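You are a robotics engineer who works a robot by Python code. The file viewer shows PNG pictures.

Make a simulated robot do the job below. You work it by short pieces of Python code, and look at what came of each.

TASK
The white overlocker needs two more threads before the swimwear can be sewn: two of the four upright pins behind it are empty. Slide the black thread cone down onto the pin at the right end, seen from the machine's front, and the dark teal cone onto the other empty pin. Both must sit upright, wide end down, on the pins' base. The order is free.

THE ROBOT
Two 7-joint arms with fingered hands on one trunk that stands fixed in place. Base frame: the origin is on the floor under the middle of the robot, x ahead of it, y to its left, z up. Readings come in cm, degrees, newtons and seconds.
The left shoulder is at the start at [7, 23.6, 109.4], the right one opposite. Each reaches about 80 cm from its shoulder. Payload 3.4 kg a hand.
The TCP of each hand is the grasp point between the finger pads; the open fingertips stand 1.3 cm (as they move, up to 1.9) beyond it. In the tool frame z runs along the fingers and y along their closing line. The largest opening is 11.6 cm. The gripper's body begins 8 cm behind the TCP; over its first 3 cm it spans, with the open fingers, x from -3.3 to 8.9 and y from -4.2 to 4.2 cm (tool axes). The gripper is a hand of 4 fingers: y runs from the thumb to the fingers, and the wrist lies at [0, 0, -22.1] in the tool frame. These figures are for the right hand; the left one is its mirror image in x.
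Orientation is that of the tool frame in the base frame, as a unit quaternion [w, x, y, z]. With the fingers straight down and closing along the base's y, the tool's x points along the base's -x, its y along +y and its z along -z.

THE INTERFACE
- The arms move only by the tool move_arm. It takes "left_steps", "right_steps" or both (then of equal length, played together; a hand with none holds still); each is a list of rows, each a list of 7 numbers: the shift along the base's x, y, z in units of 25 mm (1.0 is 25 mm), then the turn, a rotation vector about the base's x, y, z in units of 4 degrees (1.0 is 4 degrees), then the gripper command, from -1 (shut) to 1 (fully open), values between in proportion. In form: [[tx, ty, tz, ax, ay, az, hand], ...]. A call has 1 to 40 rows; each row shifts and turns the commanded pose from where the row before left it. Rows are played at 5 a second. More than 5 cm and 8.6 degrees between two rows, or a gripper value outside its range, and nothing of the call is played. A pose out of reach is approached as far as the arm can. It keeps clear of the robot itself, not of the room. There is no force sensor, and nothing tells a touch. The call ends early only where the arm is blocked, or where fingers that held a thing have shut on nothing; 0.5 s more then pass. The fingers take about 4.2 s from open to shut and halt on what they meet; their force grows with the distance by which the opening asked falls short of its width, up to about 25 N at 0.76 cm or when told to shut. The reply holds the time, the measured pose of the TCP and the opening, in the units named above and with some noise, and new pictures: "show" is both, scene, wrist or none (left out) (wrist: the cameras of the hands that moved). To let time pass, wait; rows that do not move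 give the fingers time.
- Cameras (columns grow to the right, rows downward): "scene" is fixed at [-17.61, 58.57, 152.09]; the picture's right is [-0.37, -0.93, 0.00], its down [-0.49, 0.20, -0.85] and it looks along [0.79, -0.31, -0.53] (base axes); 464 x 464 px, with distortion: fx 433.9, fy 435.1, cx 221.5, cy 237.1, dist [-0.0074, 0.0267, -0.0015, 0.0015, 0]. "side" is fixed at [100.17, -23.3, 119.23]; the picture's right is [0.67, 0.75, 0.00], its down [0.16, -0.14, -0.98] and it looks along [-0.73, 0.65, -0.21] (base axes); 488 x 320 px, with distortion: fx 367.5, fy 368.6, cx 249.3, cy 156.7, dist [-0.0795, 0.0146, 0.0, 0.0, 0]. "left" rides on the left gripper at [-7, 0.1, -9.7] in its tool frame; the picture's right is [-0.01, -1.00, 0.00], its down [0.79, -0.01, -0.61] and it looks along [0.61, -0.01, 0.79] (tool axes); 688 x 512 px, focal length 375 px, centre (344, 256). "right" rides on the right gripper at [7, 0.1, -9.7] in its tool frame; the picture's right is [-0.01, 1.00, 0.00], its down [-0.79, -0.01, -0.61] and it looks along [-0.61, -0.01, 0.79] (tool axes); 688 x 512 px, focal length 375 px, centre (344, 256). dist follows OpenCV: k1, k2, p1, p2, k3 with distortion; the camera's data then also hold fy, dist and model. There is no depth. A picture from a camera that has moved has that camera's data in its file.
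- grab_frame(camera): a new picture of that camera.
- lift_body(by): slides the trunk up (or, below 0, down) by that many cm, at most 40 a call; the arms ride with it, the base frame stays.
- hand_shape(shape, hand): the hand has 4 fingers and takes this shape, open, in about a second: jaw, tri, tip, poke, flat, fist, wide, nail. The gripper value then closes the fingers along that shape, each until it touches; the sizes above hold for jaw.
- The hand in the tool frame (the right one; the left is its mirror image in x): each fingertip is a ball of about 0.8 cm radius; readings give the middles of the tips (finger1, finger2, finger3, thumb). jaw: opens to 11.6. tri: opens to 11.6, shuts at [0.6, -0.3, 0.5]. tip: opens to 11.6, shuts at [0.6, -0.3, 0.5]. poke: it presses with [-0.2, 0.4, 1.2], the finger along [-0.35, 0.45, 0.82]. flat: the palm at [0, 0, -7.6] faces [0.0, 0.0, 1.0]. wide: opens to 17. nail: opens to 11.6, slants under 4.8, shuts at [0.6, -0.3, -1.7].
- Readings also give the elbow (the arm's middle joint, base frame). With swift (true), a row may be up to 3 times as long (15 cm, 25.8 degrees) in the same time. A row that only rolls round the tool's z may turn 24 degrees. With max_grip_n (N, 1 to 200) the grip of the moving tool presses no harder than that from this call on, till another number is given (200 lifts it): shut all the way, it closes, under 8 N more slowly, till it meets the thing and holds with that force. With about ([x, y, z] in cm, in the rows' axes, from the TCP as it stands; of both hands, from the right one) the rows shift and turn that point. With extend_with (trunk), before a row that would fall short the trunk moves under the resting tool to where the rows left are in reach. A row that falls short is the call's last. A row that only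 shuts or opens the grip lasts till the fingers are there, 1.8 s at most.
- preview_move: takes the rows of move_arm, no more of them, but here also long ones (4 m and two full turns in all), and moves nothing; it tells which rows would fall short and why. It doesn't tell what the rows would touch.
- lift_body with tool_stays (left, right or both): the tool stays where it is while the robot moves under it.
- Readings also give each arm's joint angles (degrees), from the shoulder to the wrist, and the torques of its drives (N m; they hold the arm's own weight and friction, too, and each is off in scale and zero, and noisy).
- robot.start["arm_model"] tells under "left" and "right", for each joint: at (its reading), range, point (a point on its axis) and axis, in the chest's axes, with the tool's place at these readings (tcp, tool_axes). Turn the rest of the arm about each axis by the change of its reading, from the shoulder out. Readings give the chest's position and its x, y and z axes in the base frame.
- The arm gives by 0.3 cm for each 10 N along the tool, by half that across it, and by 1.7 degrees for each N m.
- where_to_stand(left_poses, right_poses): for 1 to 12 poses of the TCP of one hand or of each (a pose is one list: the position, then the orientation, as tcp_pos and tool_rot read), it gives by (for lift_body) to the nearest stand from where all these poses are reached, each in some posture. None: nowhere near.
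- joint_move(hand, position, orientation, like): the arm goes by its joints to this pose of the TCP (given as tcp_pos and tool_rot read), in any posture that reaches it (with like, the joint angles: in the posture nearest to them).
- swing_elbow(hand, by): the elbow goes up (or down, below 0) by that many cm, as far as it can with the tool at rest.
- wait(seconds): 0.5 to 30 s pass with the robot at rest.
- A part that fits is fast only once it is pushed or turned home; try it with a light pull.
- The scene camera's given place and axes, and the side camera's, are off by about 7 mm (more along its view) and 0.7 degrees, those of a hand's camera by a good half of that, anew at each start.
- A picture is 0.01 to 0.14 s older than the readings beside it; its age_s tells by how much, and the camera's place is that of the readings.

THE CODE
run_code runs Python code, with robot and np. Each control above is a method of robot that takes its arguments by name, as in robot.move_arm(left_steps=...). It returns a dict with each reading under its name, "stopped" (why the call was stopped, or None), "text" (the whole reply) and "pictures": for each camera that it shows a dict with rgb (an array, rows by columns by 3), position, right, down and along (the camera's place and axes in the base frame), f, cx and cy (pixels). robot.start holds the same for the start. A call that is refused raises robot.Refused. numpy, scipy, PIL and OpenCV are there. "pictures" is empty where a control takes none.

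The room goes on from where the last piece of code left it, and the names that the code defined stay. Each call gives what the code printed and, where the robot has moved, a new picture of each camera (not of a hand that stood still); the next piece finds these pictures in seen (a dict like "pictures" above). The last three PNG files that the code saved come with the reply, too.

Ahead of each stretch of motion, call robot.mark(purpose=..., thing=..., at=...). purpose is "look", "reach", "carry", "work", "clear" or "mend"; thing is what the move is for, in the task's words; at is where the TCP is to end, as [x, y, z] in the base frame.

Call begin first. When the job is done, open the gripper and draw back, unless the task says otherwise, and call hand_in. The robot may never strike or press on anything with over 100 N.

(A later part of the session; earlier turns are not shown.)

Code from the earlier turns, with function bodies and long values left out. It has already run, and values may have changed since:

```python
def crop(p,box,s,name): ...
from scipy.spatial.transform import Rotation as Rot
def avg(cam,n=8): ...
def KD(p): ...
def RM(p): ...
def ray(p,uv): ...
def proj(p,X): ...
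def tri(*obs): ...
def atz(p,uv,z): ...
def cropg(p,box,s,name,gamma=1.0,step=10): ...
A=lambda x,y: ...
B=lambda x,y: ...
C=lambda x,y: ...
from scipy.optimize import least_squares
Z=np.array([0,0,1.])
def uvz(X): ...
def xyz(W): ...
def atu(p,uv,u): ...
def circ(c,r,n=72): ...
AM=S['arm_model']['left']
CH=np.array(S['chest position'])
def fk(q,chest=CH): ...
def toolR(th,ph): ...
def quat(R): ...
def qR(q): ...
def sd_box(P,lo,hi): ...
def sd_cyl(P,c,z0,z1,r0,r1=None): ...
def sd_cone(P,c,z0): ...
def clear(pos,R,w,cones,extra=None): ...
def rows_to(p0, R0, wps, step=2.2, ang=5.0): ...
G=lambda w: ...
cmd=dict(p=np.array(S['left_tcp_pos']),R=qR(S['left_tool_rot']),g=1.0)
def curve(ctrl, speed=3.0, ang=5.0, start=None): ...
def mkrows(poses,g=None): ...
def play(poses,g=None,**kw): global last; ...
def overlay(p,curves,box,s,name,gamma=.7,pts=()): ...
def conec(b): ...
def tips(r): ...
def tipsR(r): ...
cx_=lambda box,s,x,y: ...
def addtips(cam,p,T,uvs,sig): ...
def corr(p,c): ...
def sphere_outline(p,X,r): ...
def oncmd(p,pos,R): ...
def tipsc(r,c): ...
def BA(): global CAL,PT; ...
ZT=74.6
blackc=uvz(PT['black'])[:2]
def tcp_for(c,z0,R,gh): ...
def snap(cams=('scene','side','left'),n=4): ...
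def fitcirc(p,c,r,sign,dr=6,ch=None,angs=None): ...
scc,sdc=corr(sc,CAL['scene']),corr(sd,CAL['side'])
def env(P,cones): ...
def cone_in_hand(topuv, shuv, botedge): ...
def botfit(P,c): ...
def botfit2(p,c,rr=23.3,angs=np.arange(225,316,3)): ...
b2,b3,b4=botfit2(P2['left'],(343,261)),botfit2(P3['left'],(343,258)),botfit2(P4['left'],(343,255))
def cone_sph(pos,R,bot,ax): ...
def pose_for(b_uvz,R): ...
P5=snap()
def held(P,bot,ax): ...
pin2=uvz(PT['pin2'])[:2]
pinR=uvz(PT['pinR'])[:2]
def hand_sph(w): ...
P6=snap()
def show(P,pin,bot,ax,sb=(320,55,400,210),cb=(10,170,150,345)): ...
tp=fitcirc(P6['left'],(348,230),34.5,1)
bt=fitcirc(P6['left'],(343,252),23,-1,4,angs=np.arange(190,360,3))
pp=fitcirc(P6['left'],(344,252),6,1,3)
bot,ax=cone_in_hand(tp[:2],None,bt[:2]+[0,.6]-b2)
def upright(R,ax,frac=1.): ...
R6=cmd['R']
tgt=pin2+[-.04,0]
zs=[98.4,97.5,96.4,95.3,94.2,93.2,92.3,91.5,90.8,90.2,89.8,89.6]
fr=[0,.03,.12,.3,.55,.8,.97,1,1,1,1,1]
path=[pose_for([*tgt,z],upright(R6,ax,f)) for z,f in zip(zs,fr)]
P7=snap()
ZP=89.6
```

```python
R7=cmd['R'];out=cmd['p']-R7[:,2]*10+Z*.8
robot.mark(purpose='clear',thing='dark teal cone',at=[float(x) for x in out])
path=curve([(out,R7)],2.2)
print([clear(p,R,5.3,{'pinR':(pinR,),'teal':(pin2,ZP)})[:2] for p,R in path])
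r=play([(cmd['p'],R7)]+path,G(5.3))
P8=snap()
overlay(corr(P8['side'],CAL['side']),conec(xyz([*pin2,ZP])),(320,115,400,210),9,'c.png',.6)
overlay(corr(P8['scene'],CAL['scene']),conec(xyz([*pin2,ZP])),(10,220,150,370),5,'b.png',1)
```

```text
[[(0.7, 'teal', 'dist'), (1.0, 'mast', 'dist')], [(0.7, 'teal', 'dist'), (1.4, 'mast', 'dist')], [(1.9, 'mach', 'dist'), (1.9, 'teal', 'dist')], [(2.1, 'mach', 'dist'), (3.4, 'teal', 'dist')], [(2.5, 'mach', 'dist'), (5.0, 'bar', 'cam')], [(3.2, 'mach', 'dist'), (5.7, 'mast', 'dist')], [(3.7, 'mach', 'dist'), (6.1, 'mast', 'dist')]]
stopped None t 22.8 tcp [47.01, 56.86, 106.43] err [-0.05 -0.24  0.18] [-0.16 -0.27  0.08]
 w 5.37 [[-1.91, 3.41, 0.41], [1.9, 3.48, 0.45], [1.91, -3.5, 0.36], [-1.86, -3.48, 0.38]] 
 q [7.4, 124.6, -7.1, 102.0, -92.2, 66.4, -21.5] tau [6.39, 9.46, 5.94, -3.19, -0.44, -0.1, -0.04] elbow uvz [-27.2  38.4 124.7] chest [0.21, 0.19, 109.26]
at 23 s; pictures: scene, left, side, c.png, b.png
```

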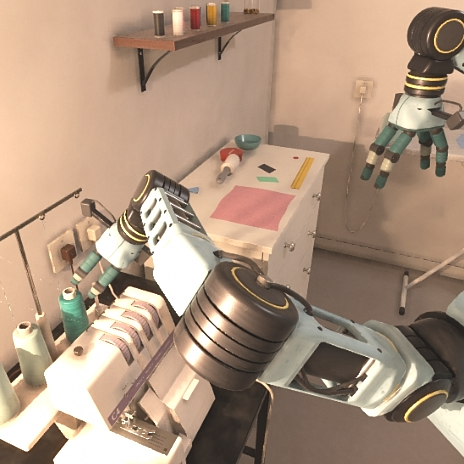

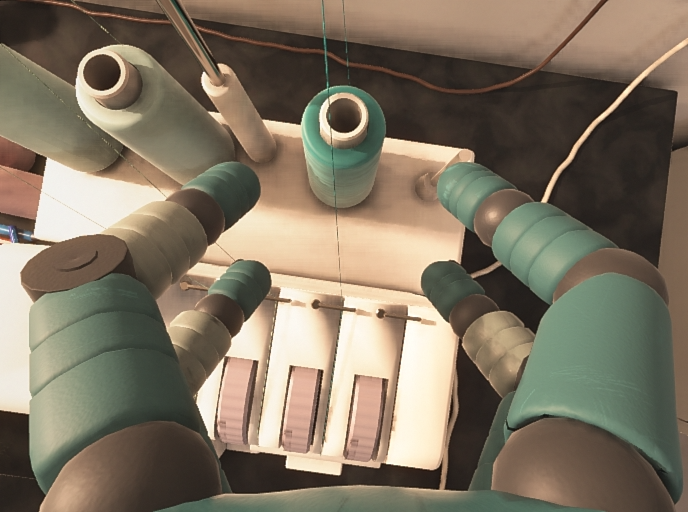

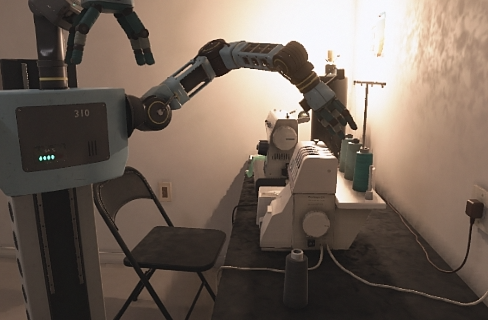

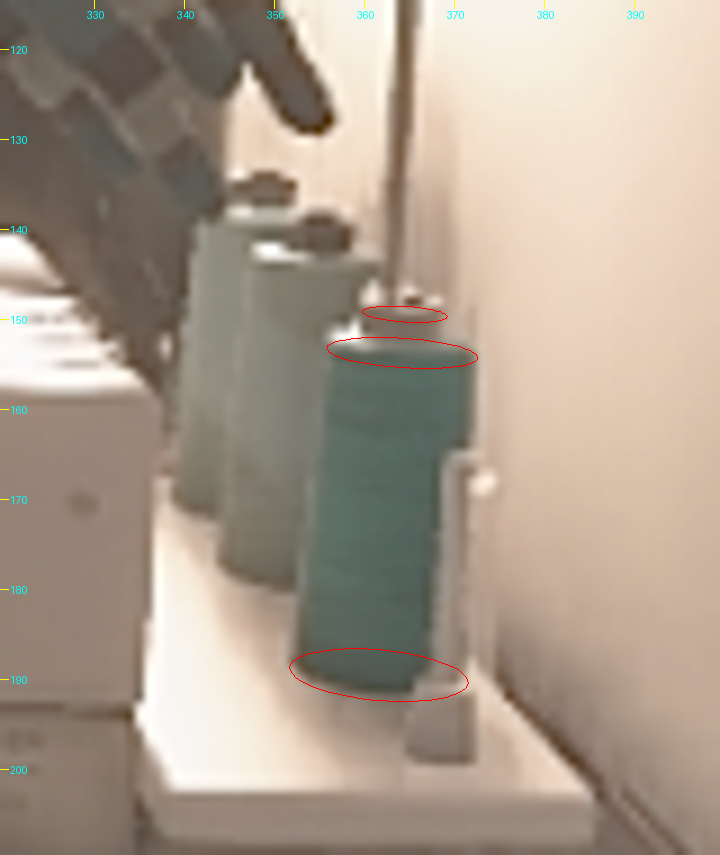

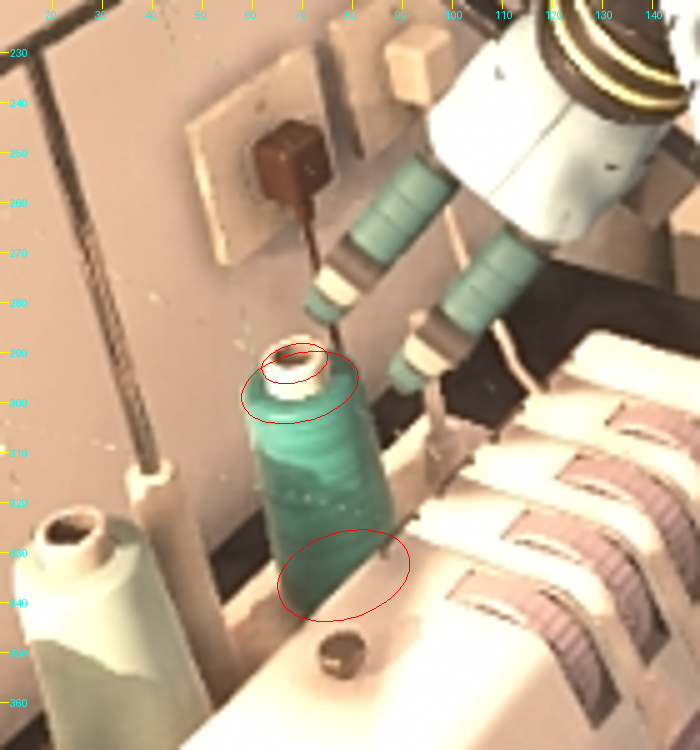

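```python
ZS=90.0
Rb=toolR(28,5);gB=tcp_for(blackc,ZT,Rb,7.1);preB=gB-Rb[:,2]*5.5+Z*2
path=curve([(xyz([-4,66,109]),toolR(48,8)),(xyz([14,57,106]),toolR(36,6)),(preB-Rb[:,2]*3+Z*6,Rb),(preB,Rb)],3.0,5)
cn={'pinR':(pinR,),'teal':(pin2,ZS),'black':(blackc,ZT)}
print(len(path),[clear(p,R,7.6,cn)[0] for p,R in path])
Rp=toolR(28,57)
rest=rows_to(preB,Rb,[(gB,Rb,0),(gB+Z*15,Rb,0),(tcp_for(pinR+[6,-2],100,Rp,7.1),toolR(28,45),0),(tcp_for(pinR,99.5,Rp,7.1),Rp,0),(tcp_for(pinR,ZS,Rp,7.1),Rp,0)],4.9,8.5)
print(robot.preview_move(left_steps=mkrows(path)+rest)['text'])
```

```text
19 [(3.9, 'mach', 'dist'), (4.4, 'mach', 'dist'), (5.0, 'mach', 'dist'), (5.3, 'mach', 'dist'), (5.3, 'mach', 'dist'), (5.4, 'mach', 'dist'), (5.8, 'mach', 'dist'), (7.0, 'mach', 'dist'), (8.7, 'mach', 'dist'), (10.6, 'mach', 'dist'), (12.2, 'mach', 'dist'), (13.8, 'mach', 'dist'), (12.6, 'black', 'dist'), (10.9, 'black', 'dist'), (9.1, 'black', 'dist'), (7.5, 'black', 'dist'), (5.7, 'black', 'dist'), (4.7, 'black', 'dist'), (4.4, 'black', 'dist')]
left hand would fall short: row 15, 16, 17, 18, 21 (row 15: joint 1, 2 at its end (1 is at the shoulder); short by 1.6 cm and 1.0 degrees; another posture of the arm reaches the last pose; with extend_with the robot looks for a place from which the rows are in reach)
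left fingertips at the last pose, as now bent (base frame): [[52.3, 57.3, 98.8], [52.6, 55.5, 95.5], [59.4, 57.0, 95.5], [59.0, 58.7, 98.8]]
at 23 s; pictures: scene, side
```

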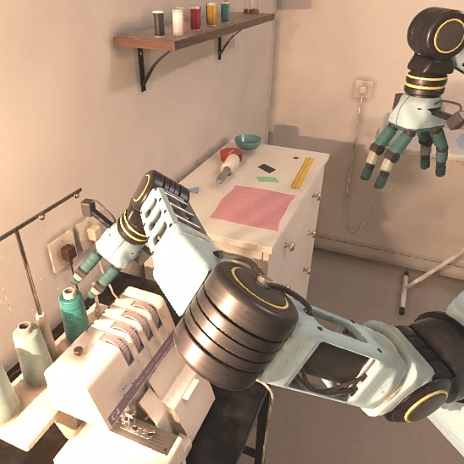

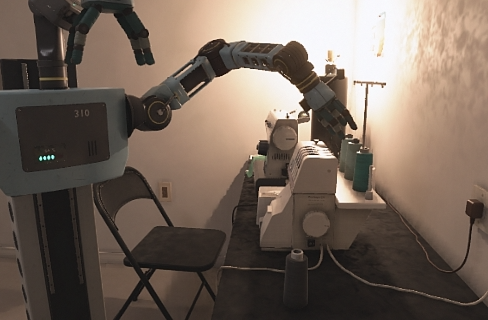

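```python
def planB(th,ph,back=4.5,up=3):
    gh=8.8-1.9*np.cos(np.radians(th))
    Rb=toolR(th,ph);gB=tcp_for(blackc,ZT,Rb,gh);preB=gB-Rb[:,2]*back+Z*up
    path=curve([(xyz([-4,66,109]),toolR(48,4)),(xyz([13,58,106]),toolR(th+6,ph*.8)),(preB-Rb[:,2]*1+Z*6,Rb),(preB,Rb)],3.0,5)
    Rp=toolR(th,57)
    rest=rows_to(preB,Rb,[(gB,Rb,0),(gB+Z*15,Rb,0),(tcp_for(pinR+[6,-2],100,Rp,gh),toolR(th,45),0),(tcp_for(pinR,99.5,Rp,gh),Rp,0),(tcp_for(pinR,ZS,Rp,gh),Rp,0)],6,10)
    return path,rest,Rb,gB,gh
for th,ph in[(28,-15),(28,-30),(28,-40),(32,-15),(32,-25),(32,-35)]:
    path,rest,Rb,gB,gh=planB(th,ph)
    print(th,ph,len(path),min(clear(p,R,7.6,cn)[0] for p,R in path[3:]),clear(gB,Rb,7.6,{})[:2],robot.preview_move(left_steps=mkrows(path)+rest)['text'].split('\n')[0])
```

```text
28 -15 18 (3.8, 'black', 'dist') [(4.6, 'table', 'dist'), (12.2, 'mach', 'prox')] left hand would fall short: row 20, 33 (row 20: joint 1, 2 at its end (1 is at the shoulder); short by 3.3 cm and 0.0 degrees; another posture of the arm reaches the last pose; with extend_with the robot looks for a place from which the rows are in reach)
28 -30 18 (3.8, 'black', 'dist') [(4.6, 'table', 'dist'), (10.9, 'mach', 'wrist')] left hand would fall short: row 20, 35 (row 20: joint 2, 5 at its end (1 is at the shoulder); short by 3.2 cm and 0.0 degrees; another posture of the arm reaches the last pose; with extend_with the robot looks for a place from which the rows are in reach)
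28 -40 18 (3.8, 'black', 'dist') [(4.6, 'table', 'dist'), (7.8, 'mach', 'wrist')] left hand would fall short: row 16, 17, 18, 19, 20, 21, 36 (row 16: joint 1, 5 at its end (1 is at the shoulder); short by 1.7 cm and 1.0 degrees; another posture of the arm reaches the last pose; with extend_with the robot looks for a place from which the rows are in reach)
32 -15 18 (3.8, 'black', 'dist') [(4.8, 'table', 'dist'), (12.2, 'mach', 'prox')] left hand would fall short: row 20 (row 20: joint 1, 2 at its end (1 is at the shoulder); short by 1.2 cm and 0.0 degrees; another posture of the arm reaches the last pose; with extend_with the robot looks for a place from which the rows are in reach)
32 -25 18 (3.8, 'black', 'dist') [(4.8, 'table', 'dist'), (11.5, 'mach', 'prox')] left hand would fall short: row 34 (row 34: joint 1, 2 at its end (1 is at the shoulder); short by 1.2 cm and 0.0 degrees; another posture of the arm reaches the last pose; with extend_with the robot looks for a place from which the rows are in reach)
32 -35 17 (3.8, 'black', 'dist') [(4.8, 'table', 'dist'), (10.1, 'mach', 'wrist')] left hand would fall short: row 18, 19, 34 (row 18: joint 5 at its end (1 is at the shoulder); short by 1.9 cm and 0.0 degrees; another posture of the arm reaches the last pose; with extend_with the robot looks for a place from which the rows are in reach)
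at 23 s; pictures: scene, side
```

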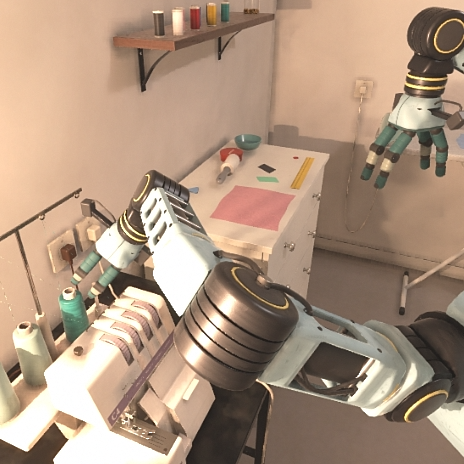

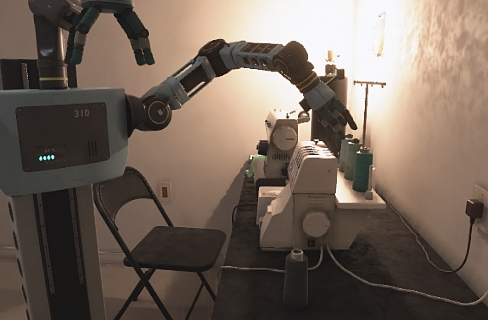

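```python
RG=np.array(AM['range']);OFF=cmd['p']-fk(last['left_joint angles'])[0];print(OFF)
from scipy.optimize import minimize
def ik(p,R,q0,dz=0,wm=.02):
    def res(q):
        P,Rq,_=fk(q,CH+OFF+Z*dz)
        m=np.minimum(q-RG[:,0],RG[:,1]-q)
        return np.r_[(P-p)*5,np.degrees(Rot.from_matrix(Rq@R.T).as_rotvec())*2,wm*np.maximum(0,25-m),.001*(q-q0)]
    s=least_squares(res,np.array(q0,float));q=s.x;return q,np.minimum(q-RG[:,0],RG[:,1]-q).min(),np.abs(s.fun[:6]).max()
q0=np.array([-45,130,15,95,-125,40,-10.])
for dz in(0,-5,-10):
  for th in(28,32,35):
    gh=8.8-1.9*np.cos(np.radians(th))
    for c,z,ph in[(blackc,ZT,-20),(blackc,ZT,0),(pinR,99.3,57),(pinR,ZS,57)]:
        R=toolR(th,ph);q,m,e=ik(tcp_for(c,z,R,gh),R,q0,dz);print(dz,th,ph,z,q.round(0),round(m),round(e,2),uvz(fk(q,CH+Z*dz)[2][3]).round(0))
```

```text
[ 0.20740026  0.45231992 -0.49077942]
0 28 -20 74.6 [ -68.  148.   30.  114. -156.   72.   49.] -2 0.01 [ -5.  47. 116.]
0 28 0 74.6 [ -76.  155.   41.  102. -137.   86.   49.] -10 0.01 [ -1.  46. 114.]
0 28 57 99.3 [ -61.  149.   37.   47. -107.   98.   12.] -2 0.01 [ -5.  46. 119.]
0 28 57 90.0 [ -69.  148.   35.   50. -105.   93.   23.] -3 0.01 [ -4.  47. 116.]
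0 32 -20 74.6 [ -66.  146.   31.  114. -152.   68.   44.] 0 0.01 [ -6.  47. 117.]
0 32 0 74.6 [ -74.  154.   41.  102. -134.   82.   46.] -8 0.01 [ -1.  47. 115.]
0 32 57 99.3 [ -61.  149.   38.   45. -104.   98.   10.] -2 0.01 [ -5.  46. 119.]
0 32 57 90.0 [ -68.  147.   35.   50. -103.   92.   21.] -2 0.01 [ -5.  47. 116.]
0 35 -20 74.6 [ -65.  145.   32.  114. -149.   66.   41.] 1 0.01 [ -6.  48. 117.]
0 35 0 74.6 [ -72.  153.   41.  103. -131.   80.   44.] -6 0.01 [ -2.  47. 115.]
0 35 57 99.3 [ -60.  149.   38.   43. -102.   97.    9.] -2 0.01 [ -5.  46. 120.]
0 35 57 90.0 [ -67.  146.   36.   50. -101.   92.   20.] -1 0.01 [ -5.  47. 117.]
-5 28 -20 74.6 [ -60.  143.   32.  119. -152.   73.   41.] 4 0.01 [ -8.  47. 114.]
-5 28 0 74.6 [ -69.  152.   43.  107. -134.   88.   44.] -5 0.01 [ -3.  47. 112.]
-5 28 57 99.3 [ -60.  151.   40.   40. -109.  100.    5.] -4 0.01 [ -4.  46. 115.]
-5 28 57 90.0 [ -64.  148.   36.   50. -106.   96.   18.] -1 0.01 [ -5.  47. 113.]
-5 32 -20 74.6 [ -59.  141.   34.  118. -147.   69.   36.] 6 0.0 [ -9.  47. 114.]
-5 32 0 74.6 [ -67.  151.   44.  107. -131.   84.   41.] -4 0.0 [ -3.  47. 112.]
-5 32 57 99.3 [ -60.  152.   40.   36. -106.  100.    2.] -5 0.01 [ -4.  46. 115.]
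-5 32 57 90.0 [ -63.  148.   36.   49. -103.   95.   16.] -1 0.01 [ -5.  47. 113.]
-5 35 -20 74.6 [ -58.  140.   35.  118. -143.   67.   33.] 7 0.0 [ -9.  47. 114.]
-5 35 0 74.6 [ -66.  150.   44.  106. -128.   82.   39.] -3 0.0 [ -4.  47. 113.]
-5 35 57 99.3 [ -60.  152.   41.   33. -104.  100.   -0.] -5 0.02 [ -3.  46. 115.]
-5 35 57 90.0 [ -63.  147.   37.   48. -101.   95.   14.] 0 0.01 [ -5.  47. 113.]
-10 28 -20 74.6 [ -54.  138.   36.  122. -147.   73.   32.] 9 0.0 [-11.  47. 110.]
-10 28 0 74.6 [ -63.  149.   46.  110. -131.   90.   38.] -2 0.0 [ -4.  46. 109.]
-10 28 57 99.3 [ -62.  157.   44.   25. -113.  101.   -7.] -10 0.03 [ -1.  45. 110.]
-10 28 57 90.0 [ -61.  149.   37.   46. -107.   99.   11.] -2 0.01 [ -5.  46. 109.]
-10 32 -20 74.6 [ -53.  136.   38.  121. -141.   71.   27.] 11 0.0 [-11.  47. 110.]
-10 32 0 74.6 [ -61.  148.   47.  109. -127.   87.   36.] -1 0.0 [ -5.  46. 109.]
-10 32 57 99.3 [ -65.  160.   46.   13. -110.   99.  -13.] -13 0.29 [  1.  44. 109.]
-10 32 57 90.0 [ -60.  149.   38.   44. -104.   98.    9.] -2 0.01 [ -5.  46. 110.]
-10 35 -20 74.6 [ -52.  135.   39.  120. -137.   69.   24.] 12 0.0 [-12.  47. 110.]
-10 35 0 74.6 [ -60.  147.   47.  109. -124.   85.   33.] 0 0.0 [ -6.  46. 110.]
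-10 35 57 99.3 [ -64.  160.   45.   12. -107.   99.  -14.] -13 1.21 [  1.  44. 109.]
-10 35 57 90.0 [ -60.  149.   39.   42. -102.   98.    8.] -2 0.01 [ -5.  46. 110.]
at 23 s; pictures: none, as the robot has not moved
```

```python
th=28;gh=8.8-1.9*np.cos(np.radians(th))
qn=np.array([50,25,-60,95,-70,60,-10.])
for c,z,ph in[(blackc-[0,4],ZT+8,0),(blackc,ZT,-20),(blackc,ZT,0),(blackc,ZT,15),(pinR+[8,-4],100,45),(pinR,99.3,58),(pinR,ZS,58)]:
    R=toolR(th,ph);q,m,e=ik(tcp_for(c,z,R,gh),R,qn);print(ph,z,q.round(0),round(m),round(e,2),uvz(fk(q)[2][3]).round(0))
def arm_sph(q):
    pts=fk(q,CH+OFF)[2];return np.array([[*(pts[3]+(pts[5]-pts[3])*s),4.8,6] for s in np.linspace(0,1,8)]+[[*pts[3],6.5,7]])
qc=np.array(last['left_joint angles'])
Rb=toolR(th,-5);gB=tcp_for(blackc,ZT,Rb,gh);preB=gB-Rb[:,2]*6+Z*5
qt=ik(preB,Rb,qn)[0];print('target',qt.round(0))
for w,R in[(cmd['p'],cmd['R']),(xyz([-2,62,112]),toolR(48,4)),(xyz([6,57,110]),toolR(42,0))]:
    qs=ik(w,R,qc)[0];print('from',uvz(w).round(0),qs.round(0))
    for s in np.linspace(0,1,11):
        q=qs+(qt-qs)*s;P,Rq,pts=fk(q,CH+OFF);print('  ',uvz(P).round(0),uvz(Rq[:,2]).round(1),uvz(pts[3]).round(0),clear(P,Rq,7.6,cn,arm_sph(q))[0])
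```

```text
0 82.6 [ 109.   31. -127.  113. -134.   98.   41.] 17 0.0 [ -3.  47. 116.]
-20 74.6 [  98.   46. -131.  114. -164.   78.   33.] 0 0.01 [-10.  49. 111.]
0 74.6 [  96.   32. -127.  102. -146.   92.   41.] 18 0.0 [ -3.  48. 110.]
15 74.6 [  94.   22. -126.   88. -133.   98.   46.] 17 0.0 [  1.  46. 110.]
45 100 [ 119.   33. -127.   62. -118.  104.   14.] 11 0.0 [ -5.  46. 120.]
58 99.3 [ 112.   34. -126.   44. -122.  104.   10.] 11 0.0 [ -5.  47. 117.]
58 90.0 [ 103.   36. -125.   48. -122.  100.   20.] 15 0.0 [ -5.  48. 113.]
target [ 109.   34. -127.  119. -139.   98.   40.]
from [ -7.  74. 106.] [  7. 122.  -5. 102. -94.  69. -22.]
   [ -7.  74. 106.] [-0.1  0.6 -0.8] [-28.  39. 124.] (3.7, 'mach', 'dist')
   [-11.  73. 100.] [-0.1  0.5 -0.8] [-30.  40. 119.] (-2.2, 'mach', 'dist')
   [-11.  71.  94.] [-0.1  0.4 -0.9] [-31.  41. 115.] (-5.1, 'mach', 'dist')
   [-8. 69. 88.] [-0.1  0.4 -0.9] [-30.  42. 111.] (-5.9, 'mach', 'dist')
   [-3. 66. 84.] [-0.   0.3 -0.9] [-28.  44. 108.] (-6.3, 'mach', 'dist')
   [ 3. 63. 82.] [-0.   0.3 -0.9] [-25.  46. 106.] (-2.2, 'mach', 'dist')
   [ 8. 60. 81.] [-0.   0.4 -0.9] [-21.  48. 105.] (2.0, 'mach', 'dist')
   [13. 57. 82.] [-0.   0.5 -0.9] [-17.  49. 106.] (0.7, 'black', 'dist')
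   [16. 55. 84.] [-0.   0.6 -0.8] [-12.  50. 108.] (0.2, 'black', 'dist')
   [19. 55. 86.] [ 0.   0.7 -0.7] [ -8.  49. 111.] (3.4, 'black', 'dist')
   [20. 55. 90.] [ 0.1  0.9 -0.5] [ -5.  48. 115.] (5.7, 'black', 'dist')
from [ -2.  62. 112.] [ 17. 122.   7. 121. -91.  86. -12.]
   [ -2.  62. 112.] [-0.   0.7 -0.7] [-29.  37. 124.] (9.7, 'mach', 'dist')
   [ -5.  64. 107.] [-0.   0.6 -0.8] [-31.  38. 120.] (4.6, 'mach', 'dist')
   [ -5.  64. 102.] [-0.   0.5 -0.9] [-32.  40. 115.] (0.6, 'mach', 'dist')
   [-3. 64. 97.] [ 0.   0.4 -0.9] [-31.  42. 112.] (-1.7, 'mach', 'dist')
   [ 1. 62. 92.] [ 0.   0.4 -0.9] [-28.  44. 109.] (-2.8, 'mach', 'dist')
   [ 6. 60. 89.] [ 0.   0.4 -0.9] [-25.  46. 107.] (0.8, 'mach', 'dist')
   [10. 58. 88.] [ 0.   0.4 -0.9] [-21.  48. 106.] (4.1, 'black', 'dist')
   [14. 56. 87.] [ 0.   0.5 -0.9] [-17.  49. 107.] (2.3, 'black', 'dist')
   [17. 54. 87.] [ 0.   0.6 -0.8] [-12.  50. 109.] (3.1, 'black', 'dist')
   [19. 54. 88.] [ 0.   0.8 -0.7] [ -8.  49. 112.] (5.0, 'black', 'dist')
   [20. 55. 90.] [ 0.1  0.9 -0.5] [ -5.  48. 115.] (5.7, 'black', 'dist')
from [  6.  57. 110.] [ -6. 123.  33. 129. -97.  91.   5.]
   [  6.  57. 110.] [-0.   0.7 -0.7] [-24.  41. 125.] (10.4, 'mach', 'dist')
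   [  1.  61. 108.] [-0.1  0.7 -0.7] [-28.  41. 121.] (6.1, 'mach', 'dist')
   [ -2.  62. 103.] [-0.1  0.6 -0.8] [-30.  41. 117.] (2.3, 'mach', 'dist')
   [-2. 62. 98.] [-0.   0.5 -0.8] [-30.  42. 112.] (0.0, 'mach', 'dist')
   [ 1. 61. 94.] [-0.   0.5 -0.9] [-29.  44. 109.] (-1.4, 'mach', 'dist')
   [ 5. 59. 90.] [ 0.   0.4 -0.9] [-26.  46. 106.] (0.9, 'mach', 'dist')
   [10. 57. 88.] [ 0.   0.4 -0.9] [-22.  47. 105.] (4.8, 'black', 'dist')
   [14. 54. 87.] [ 0.1  0.5 -0.9] [-17.  49. 105.] (3.0, 'black', 'dist')
   [17. 53. 86.] [ 0.1  0.6 -0.8] [-12.  50. 107.] (4.0, 'black', 'dist')
   [19. 53. 87.] [ 0.1  0.7 -0.7] [ -8.  49. 111.] (5.6, 'black', 'dist')
   [20. 55. 90.] [ 0.1  0.9 -0.5] [ -5.  48. 115.] (5.7, 'black', 'dist')
at 23 s; pictures: none, as the robot has not moved
```

```python
p=corr(P8['left'],CAL['left']);o,d=ray(p,(77,259));o=cmd['R'].T@(o-cmd['p']);d=cmd['R'].T@d;print('knuckle at 5.37',o+d*(-2.9-o[0])/d[0])
p=corr(P5['left'],CAL['left']);print('machine top outline',[uvz(atz(p,cx_((0,80),3,*a),99.9)).round(1) for a in[(900,697),(1140,736),(1190,755),(1208,790),(1200,880)]])
for th in(33,36,39,42):
    gh=8.8-1.9*np.cos(np.radians(th))
    print(th,'pick',[(ph,round(ik(tcp_for(blackc,ZT,toolR(th,ph),gh),toolR(th,ph),q0)[1])) for ph in(-22,-26,-30,-34,-38)])
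    for ph in(46,50,53,56):
        R=toolR(th+2,ph);g=tcp_for(pinR,ZS,R,gh)
        ct=min(clear(tcp_for(pinR,z,R,gh),R,3.6,{})[0] for z in(95,97,99.3))
        print('   ',ph,clear(g,R,5.0,{'teal':(pin2,ZS)})[:2],ct,round(ik(g,R,q0)[1]),round(ik(g+Z*9.3,R,q0)[1]))
```

```text
knuckle at 5.37 [-2.9         4.95273426 -4.36181005]
machine top outline [array([-6.5, 72.3, 99.9]), array([-2.2, 72.2, 99.9]), array([-1.3, 72. , 99.9]), array([-0.9, 71.5, 99.9]), array([-0.9, 70. , 99.9])]
33 pick [(-22, 1), (-26, 2), (-30, 2), (-34, -2), (-38, -6)]
    46 [(0.5, 'mach', 'prox'), (1.2, 'teal', 'dist')] (2.0, 'bar', 'cam') 7 8
    50 [(0.8, 'mach', 'prox'), (1.3, 'teal', 'dist')] (1.8, 'bar', 'cam') 4 5
    53 [(1.0, 'mach', 'prox'), (1.5, 'teal', 'dist')] (1.7, 'bar', 'cam') 2 2
    56 [(1.3, 'mach', 'prox'), (1.7, 'teal', 'dist')] (1.6, 'bar', 'cam') 0 -1
36 pick [(-22, 2), (-26, 3), (-30, 4), (-34, 3), (-38, -1)]
    46 [(0.5, 'mach', 'prox'), (1.1, 'teal', 'dist')] (1.4, 'bar', 'cam') 8 8
    50 [(0.8, 'mach', 'prox'), (1.3, 'teal', 'dist')] (1.2, 'bar', 'cam') 5 5
    53 [(1.0, 'mach', 'prox'), (1.4, 'teal', 'dist')] (1.1, 'bar', 'cam') 3 2
    56 [(1.3, 'mach', 'prox'), (1.6, 'teal', 'dist')] (1.0, 'bar', 'cam') 1 -1
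39 pick [(-22, 3), (-26, 4), (-30, 5), (-34, 6), (-38, 5)]
    46 [(0.5, 'mach', 'prox'), (1.0, 'teal', 'dist')] (0.9, 'bar', 'cam') 9 8
    50 [(0.8, 'mach', 'prox'), (1.2, 'teal', 'dist')] (0.7, 'bar', 'cam') 6 5
    53 [(1.0, 'mach', 'prox'), (1.4, 'teal', 'dist')] (0.6, 'bar', 'cam') 4 2
    56 [(1.3, 'mach', 'prox'), (1.5, 'teal', 'dist')] (0.5, 'bar', 'cam') 1 -1
42 pick [(-22, 4), (-26, 5), (-30, 6), (-34, 7), (-38, 8)]
    46 [(0.6, 'mach', 'prox'), (0.9, 'teal', 'dist')] (0.5, 'bar', 'cam') 9 8
    50 [(0.8, 'mach', 'prox'), (1.1, 'teal', 'dist')] (0.3, 'bar', 'cam') 7 5
    53 [(1.0, 'mach', 'prox'), (1.3, 'teal', 'dist')] (0.2, 'bar', 'cam') 4 2
    56 [(1.3, 'mach', 'prox'), (1.4, 'teal', 'dist')] (0.1, 'bar', 'cam') 2 -1
at 23 s; pictures: none, as the robot has not moved
```

```python
th=35;ph=-28;gh=8.8-1.9*np.cos(np.radians(th))
Rb=toolR(th,ph);gB=tcp_for(blackc,ZT,Rb,gh);preB=gB-Rb[:,2]*3.5+Z*3
path=curve([(xyz([-4,66,109]),toolR(49,2)),(xyz([12,59,106]),toolR(42,-22)),(preB-Rb[:,2]*1.5+Z*6,toolR(37,ph)),(preB,Rb)],3.0,5)
Rp=toolR(th+2,53)
rest=rows_to(preB,Rb,[(gB,Rb,0),(gB+Z*15,Rb,0),(tcp_for(pinR+[6,-2],100,Rp,gh),toolR(th,35),0),(tcp_for(pinR,99.5,Rp,gh),toolR(th,50),0),(tcp_for(pinR,ZS,Rp,gh),Rp,0)],5,8.5)
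t=robot.preview_move(left_steps=mkrows(path)+rest)['text'];print(len(path),len(rest),t,[clear(p,R,7.6,cn)[0] for p,R in path])
if t.startswith('every row'):
    robot.mark(purpose='reach',thing='black thread cone',at=[float(x) for x in gB])
    r=play(path,np.r_[[G(5.3)]*4,[G(7.6)]*(len(path)-4)])
    P9=snap()
    cs=conec(xyz([*blackc,ZT]));T=tipsc(last,cmd)
    p=corr(P9['left'],CAL['left']);overlay(p,cs+[sphere_outline(p,t,.8) for t in T],(140,110,590,400),2,'a.png')
    p=corr(P9['side'],CAL['side']);overlay(p,cs+[sphere_outline(p,t,.8) for t in T],(230,170,340,315),6,'b.png',.55)
```

```text
17 17 every row is in reach
left fingertips at the last pose, as now bent (base frame): [[52.3, 57.7, 98.9], [52.5, 55.5, 95.8], [59.5, 56.5, 95.8], [59.1, 58.7, 98.9]] [(3.9, 'mach', 'dist'), (4.5, 'mach', 'dist'), (5.0, 'mach', 'dist'), (5.3, 'mach', 'dist'), (5.3, 'mach', 'dist'), (5.1, 'mach', 'dist'), (5.1, 'mach', 'dist'), (6.1, 'mach', 'dist'), (7.6, 'mach', 'dist'), (9.3, 'mach', 'dist'), (10.8, 'mach', 'dist'), (11.3, 'black', 'dist'), (8.9, 'black', 'dist'), (6.7, 'black', 'dist'), (4.8, 'black', 'dist'), (3.6, 'black', 'dist'), (3.2, 'black', 'dist')]
stopped None t 26.6 tcp [54.19, 27.19, 87.21] err [-0.11 -0.24  0.07] [0.07 0.07 0.04]
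 w 7.34 [[-1.89, 4.67, 0.38], [1.87, 4.62, 0.39], [1.81, -4.63, 0.43], [-1.89, -4.58, 0.4]] 
 q [-51.7, 136.8, 27.5, 126.7, -151.3, 62.9, 34.1] tau [9.63, 2.27, 4.56, -1.48, -0.64, 0.36, 0.04] elbow uvz [-11.6  47.1 120.2] chest [0.2, 0.14, 109.4]
at 27 s; pictures: scene, left, side, a.png, b.png
```

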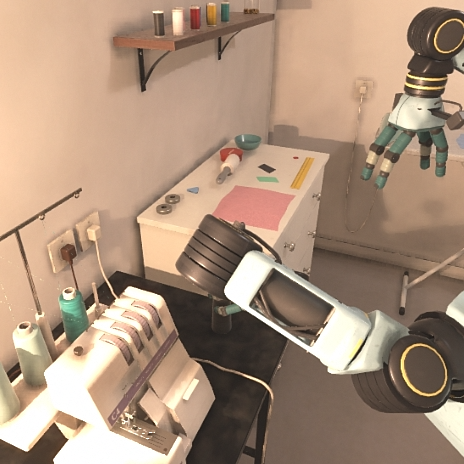

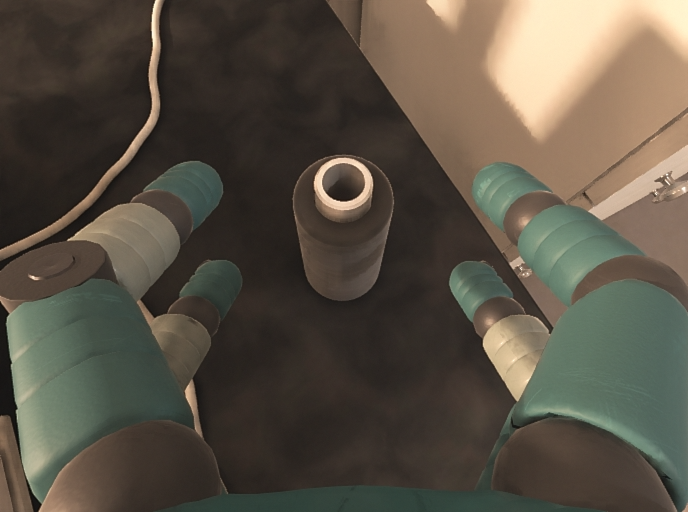

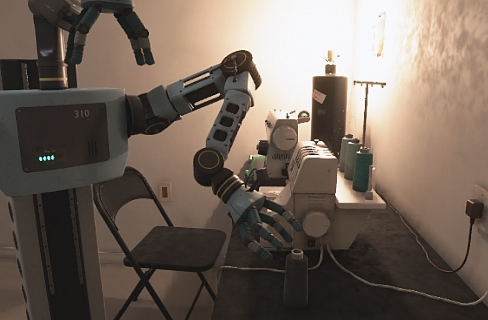

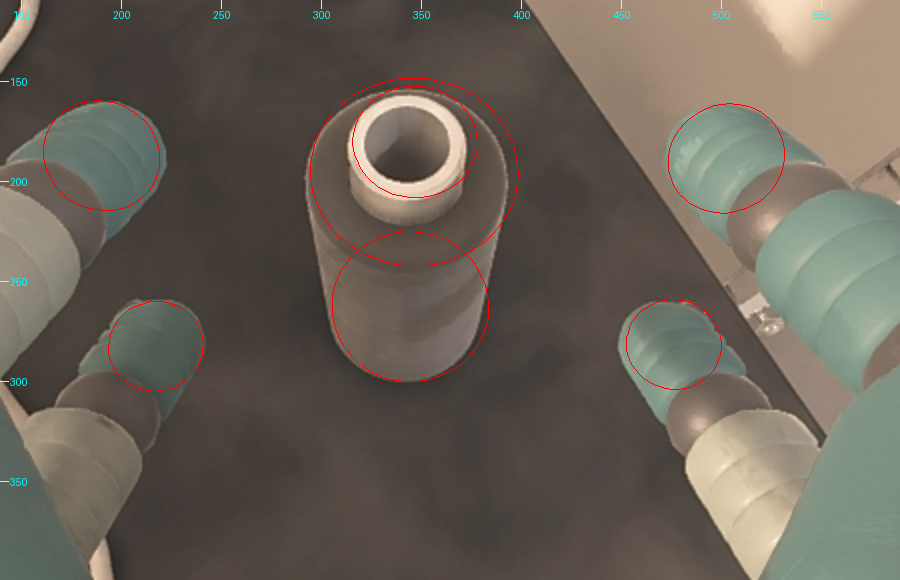

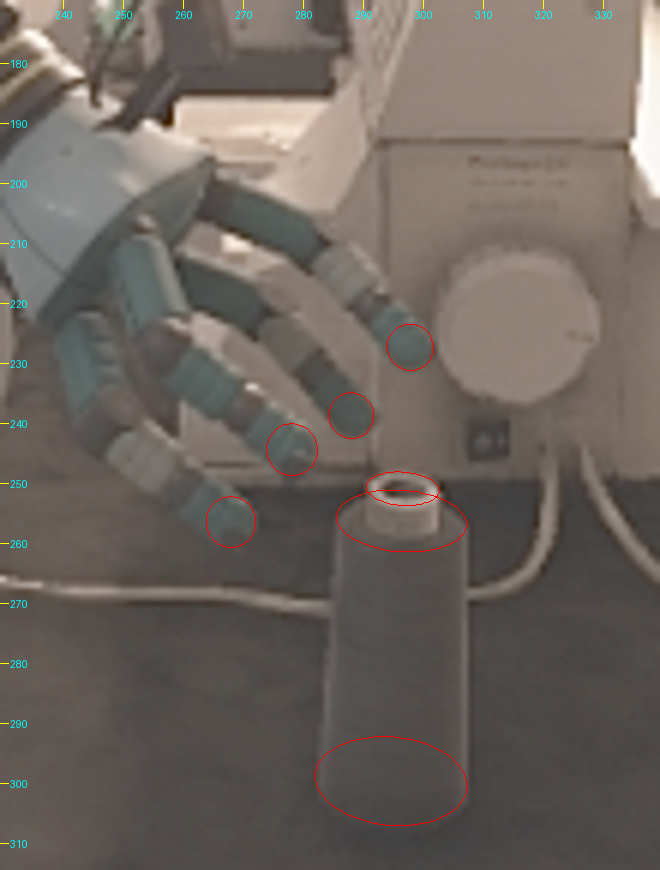

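```python
p=corr(P9['left'],CAL['left']);c=atz(p,(342.8,182),85.5);print(uvz(c),blackc)
blackc=uvz(c)[:2];gB=tcp_for(blackc,ZT,Rb,gh)
path=curve([(gB-Rb[:,2]*1.5+Z*.4,Rb),(gB,Rb)],1.5,2)
t=robot.preview_move(left_steps=mkrows(path))['text'];print(t)
if t.startswith('every row'):
    r=play(path,G(7.6));P10=snap(('side','left'))
    if r['stopped'] is None and np.linalg.norm(np.array(r['left_tcp_pos'])-gB-[-.1,-.23,.07])<.3:
        r=play([(cmd['p'],cmd['R'])],-1,max_grip_n=12);P11=snap(('side','left'))
        cs=conec(xyz([*blackc,ZT]))
        overlay(corr(P10['left'],CAL['left']),cs,(200,100,500,380),3,'a.png');overlay(corr(P11['left'],CAL['left']),cs,(200,100,500,380),3,'b.png')
```

```text
[20.37380264 60.72973344 85.5       ] [20.53893589 60.68842394]
every row is in reach
left fingertips at the last pose, as now bent (base frame): [[56.9, 32.9, 83.5], [54.8, 32.3, 80.4], [57.5, 23.5, 80.4], [59.6, 24.1, 83.5]]
stopped None t 28.2 tcp [56.83, 28.18, 82.19] err [-0.13 -0.24  0.06] [-0.04  0.1  -0.03]
 w 7.34 [[-1.89, 4.67, 0.38], [1.87, 4.62, 0.39], [1.81, -4.63, 0.43], [-1.89, -4.58, 0.4]] 
 q [-62.4, 139.8, 28.3, 116.7, -157.5, 59.4, 38.3] tau [10.62, 1.12, 4.32, -1.42, -0.59, 0.4, -0.03] elbow uvz [ -9.   47.9 117.1] chest [0.22, 0.13, 109.4]
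stopped None t 30.3 tcp [56.81, 28.23, 82.18] err [-0.15 -0.19  0.05] [ 0.02  0.11 -0.13]
 w 3.66 [[-1.92, 2.65, 0.38], [1.88, 2.6, 0.44], [1.92, -2.51, 0.33], [-1.92, -2.4, 0.43]] 
 q [-62.3, 139.8, 28.3, 116.7, -157.4, 59.3, 38.2] tau [11.6, 1.41, 4.61, -1.02, -0.47, 0.42, -0.04] elbow uvz [ -9.1  48.1 117.3] chest [0.2, 0.14, 109.4]
at 30 s; pictures: scene, left, side, a.png, b.png
```

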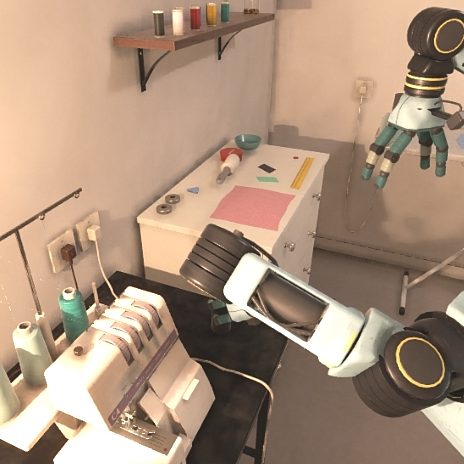

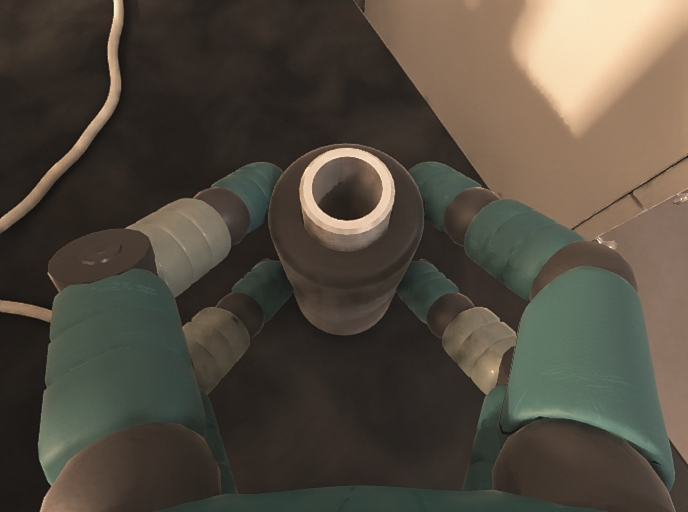

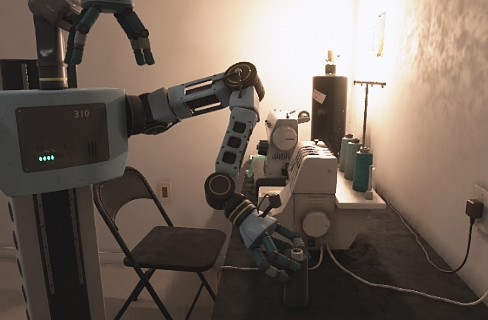

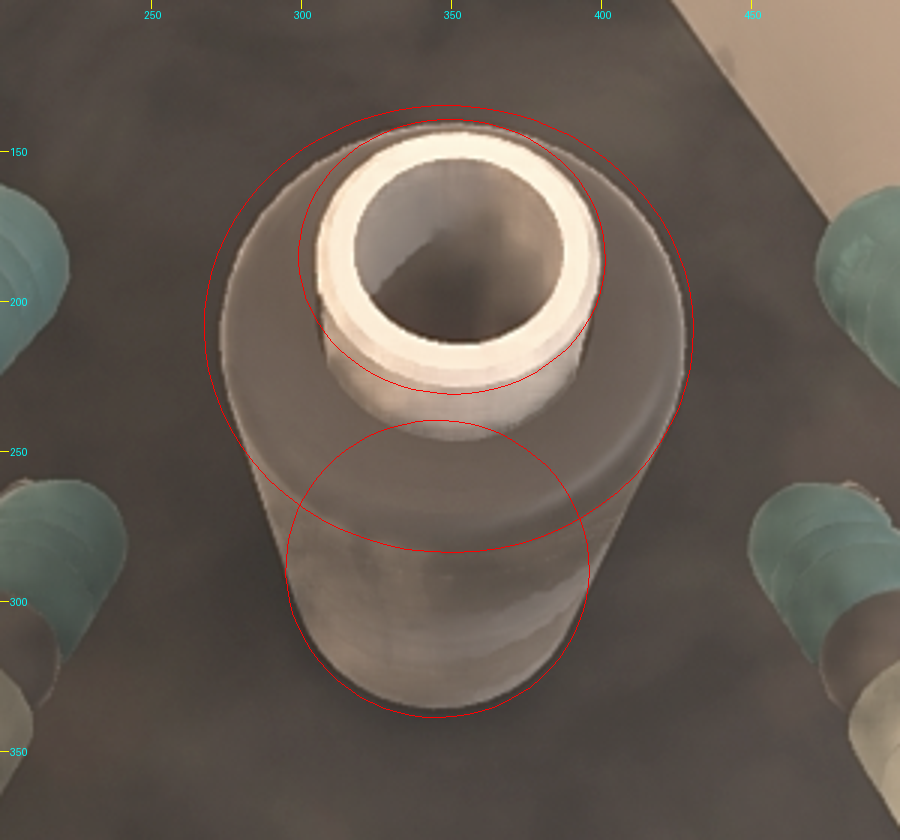

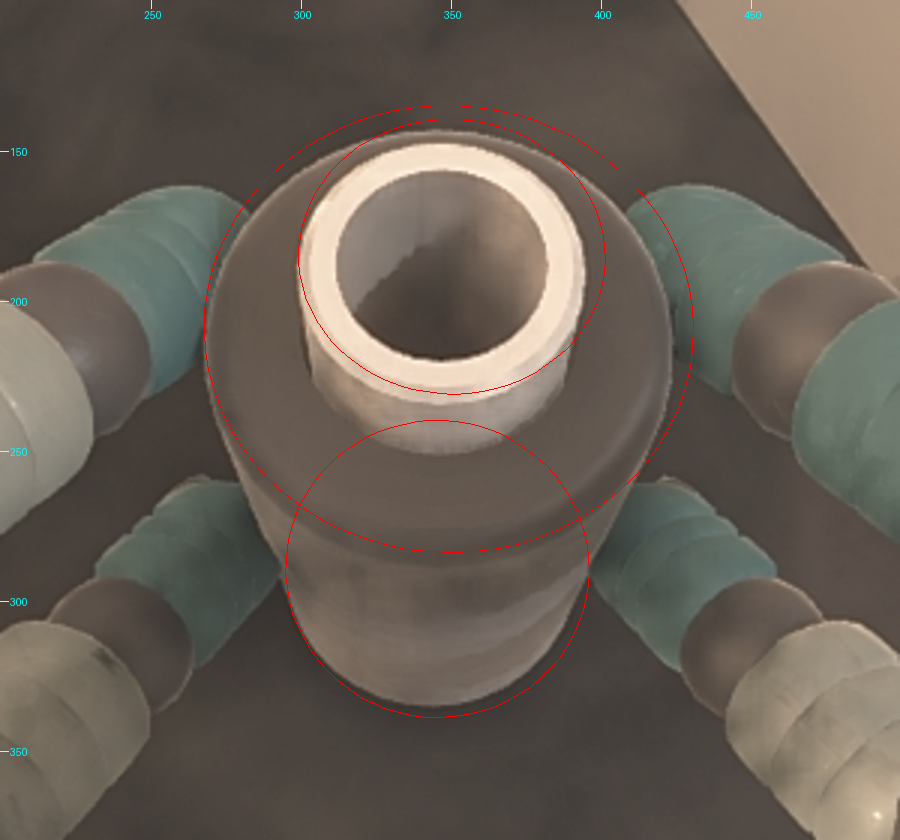

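```python
bot=Rb.T@(xyz([*blackc,ZT])-gB);ax=Rb.T@Z
robot.mark(purpose='carry',thing='black thread cone',at=[float(x) for x in pose_for([*pinR,ZS],toolR(37,53))[0]])
path=curve([pose_for([blackc[0]-.5,blackc[1]+.5,88],Rb),pose_for([13,69,100.5],toolR(35,8)),pose_for([3.0,76.6,99.7],toolR(35,42))],2.8,5.5)
cn={'pinR':(pinR,),'teal':(pin2,ZS)}
print(len(path),[clear(p,R,3.6,cn,cone_sph(p,R,bot,ax))[0] for p,R in path])
t=robot.preview_move(left_steps=mkrows(path))['text'];print(t)
if t.startswith('every row'):
    r=play(path,-1);P12=snap()
    def show2(P,sb,cb):
        p=corr(P['left'],CAL['left']);overlay(p,[circ(PT['pinR'],.33),circ(PT['bossR'],.85)]+held(P,bot,ax),(200,80,500,380),3,'a.png',1.0)
        p=corr(P['scene'],CAL['scene']);overlay(p,held(P,bot,ax)[:1]+[circ(PT['pinR'],.33)],cb,7,'b.png',.9)
        p=corr(P['side'],CAL['side']);overlay(p,held(P,bot,ax)[:1]+[circ(PT['pinR'],.33)],sb,6,'c.png',.6)
    show2(P12,(310,55,410,210),(50,220,170,345))
```

```text
19 [(0.9, 'table', 'cone'), (2.8, 'table', 'cone'), (5.5, 'table', 'cone'), (8.3, 'table', 'cone'), (11.0, 'table', 'cone'), (12.9, 'mach', 'prox'), (12.5, 'mach', 'prox'), (11.9, 'mach', 'prox'), (11.6, 'mach', 'prox'), (11.3, 'mach', 'prox'), (11.0, 'mach', 'prox'), (10.7, 'mach', 'cone'), (9.3, 'mach', 'cone'), (7.8, 'mach', 'cone'), (6.5, 'mach', 'cone'), (5.3, 'mach', 'cone'), (4.4, 'mach', 'cone'), (3.5, 'pinR', 'cone'), (2.9, 'pinR', 'cone')]
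every row is in reach
left fingertips at the last pose, as now bent (base frame): [[53.6, 52.9, 108.6], [53.5, 50.7, 105.5], [58.6, 50.5, 105.5], [58.6, 52.6, 108.6]]
stopped None t 34.6 tcp [56.3, 51.32, 107.26] err [ 0.04 -0.31  0.03] [0.13 0.15 0.25]
 w 3.54 [[-1.93, 2.49, 0.48], [1.88, 2.6, 0.44], [1.92, -2.32, 0.43], [-1.92, -2.33, 0.42]] 
 q [-47.7, 142.2, 37.8, 71.6, -105.5, 95.5, 14.2] tau [13.6, 3.51, 4.24, -3.18, -1.01, 0.33, 0.03] elbow uvz [ -9.6  45.4 123. ] chest [0.32, 0.16, 109.39]
at 35 s; pictures: scene, left, side, a.png, b.png, c.png
```

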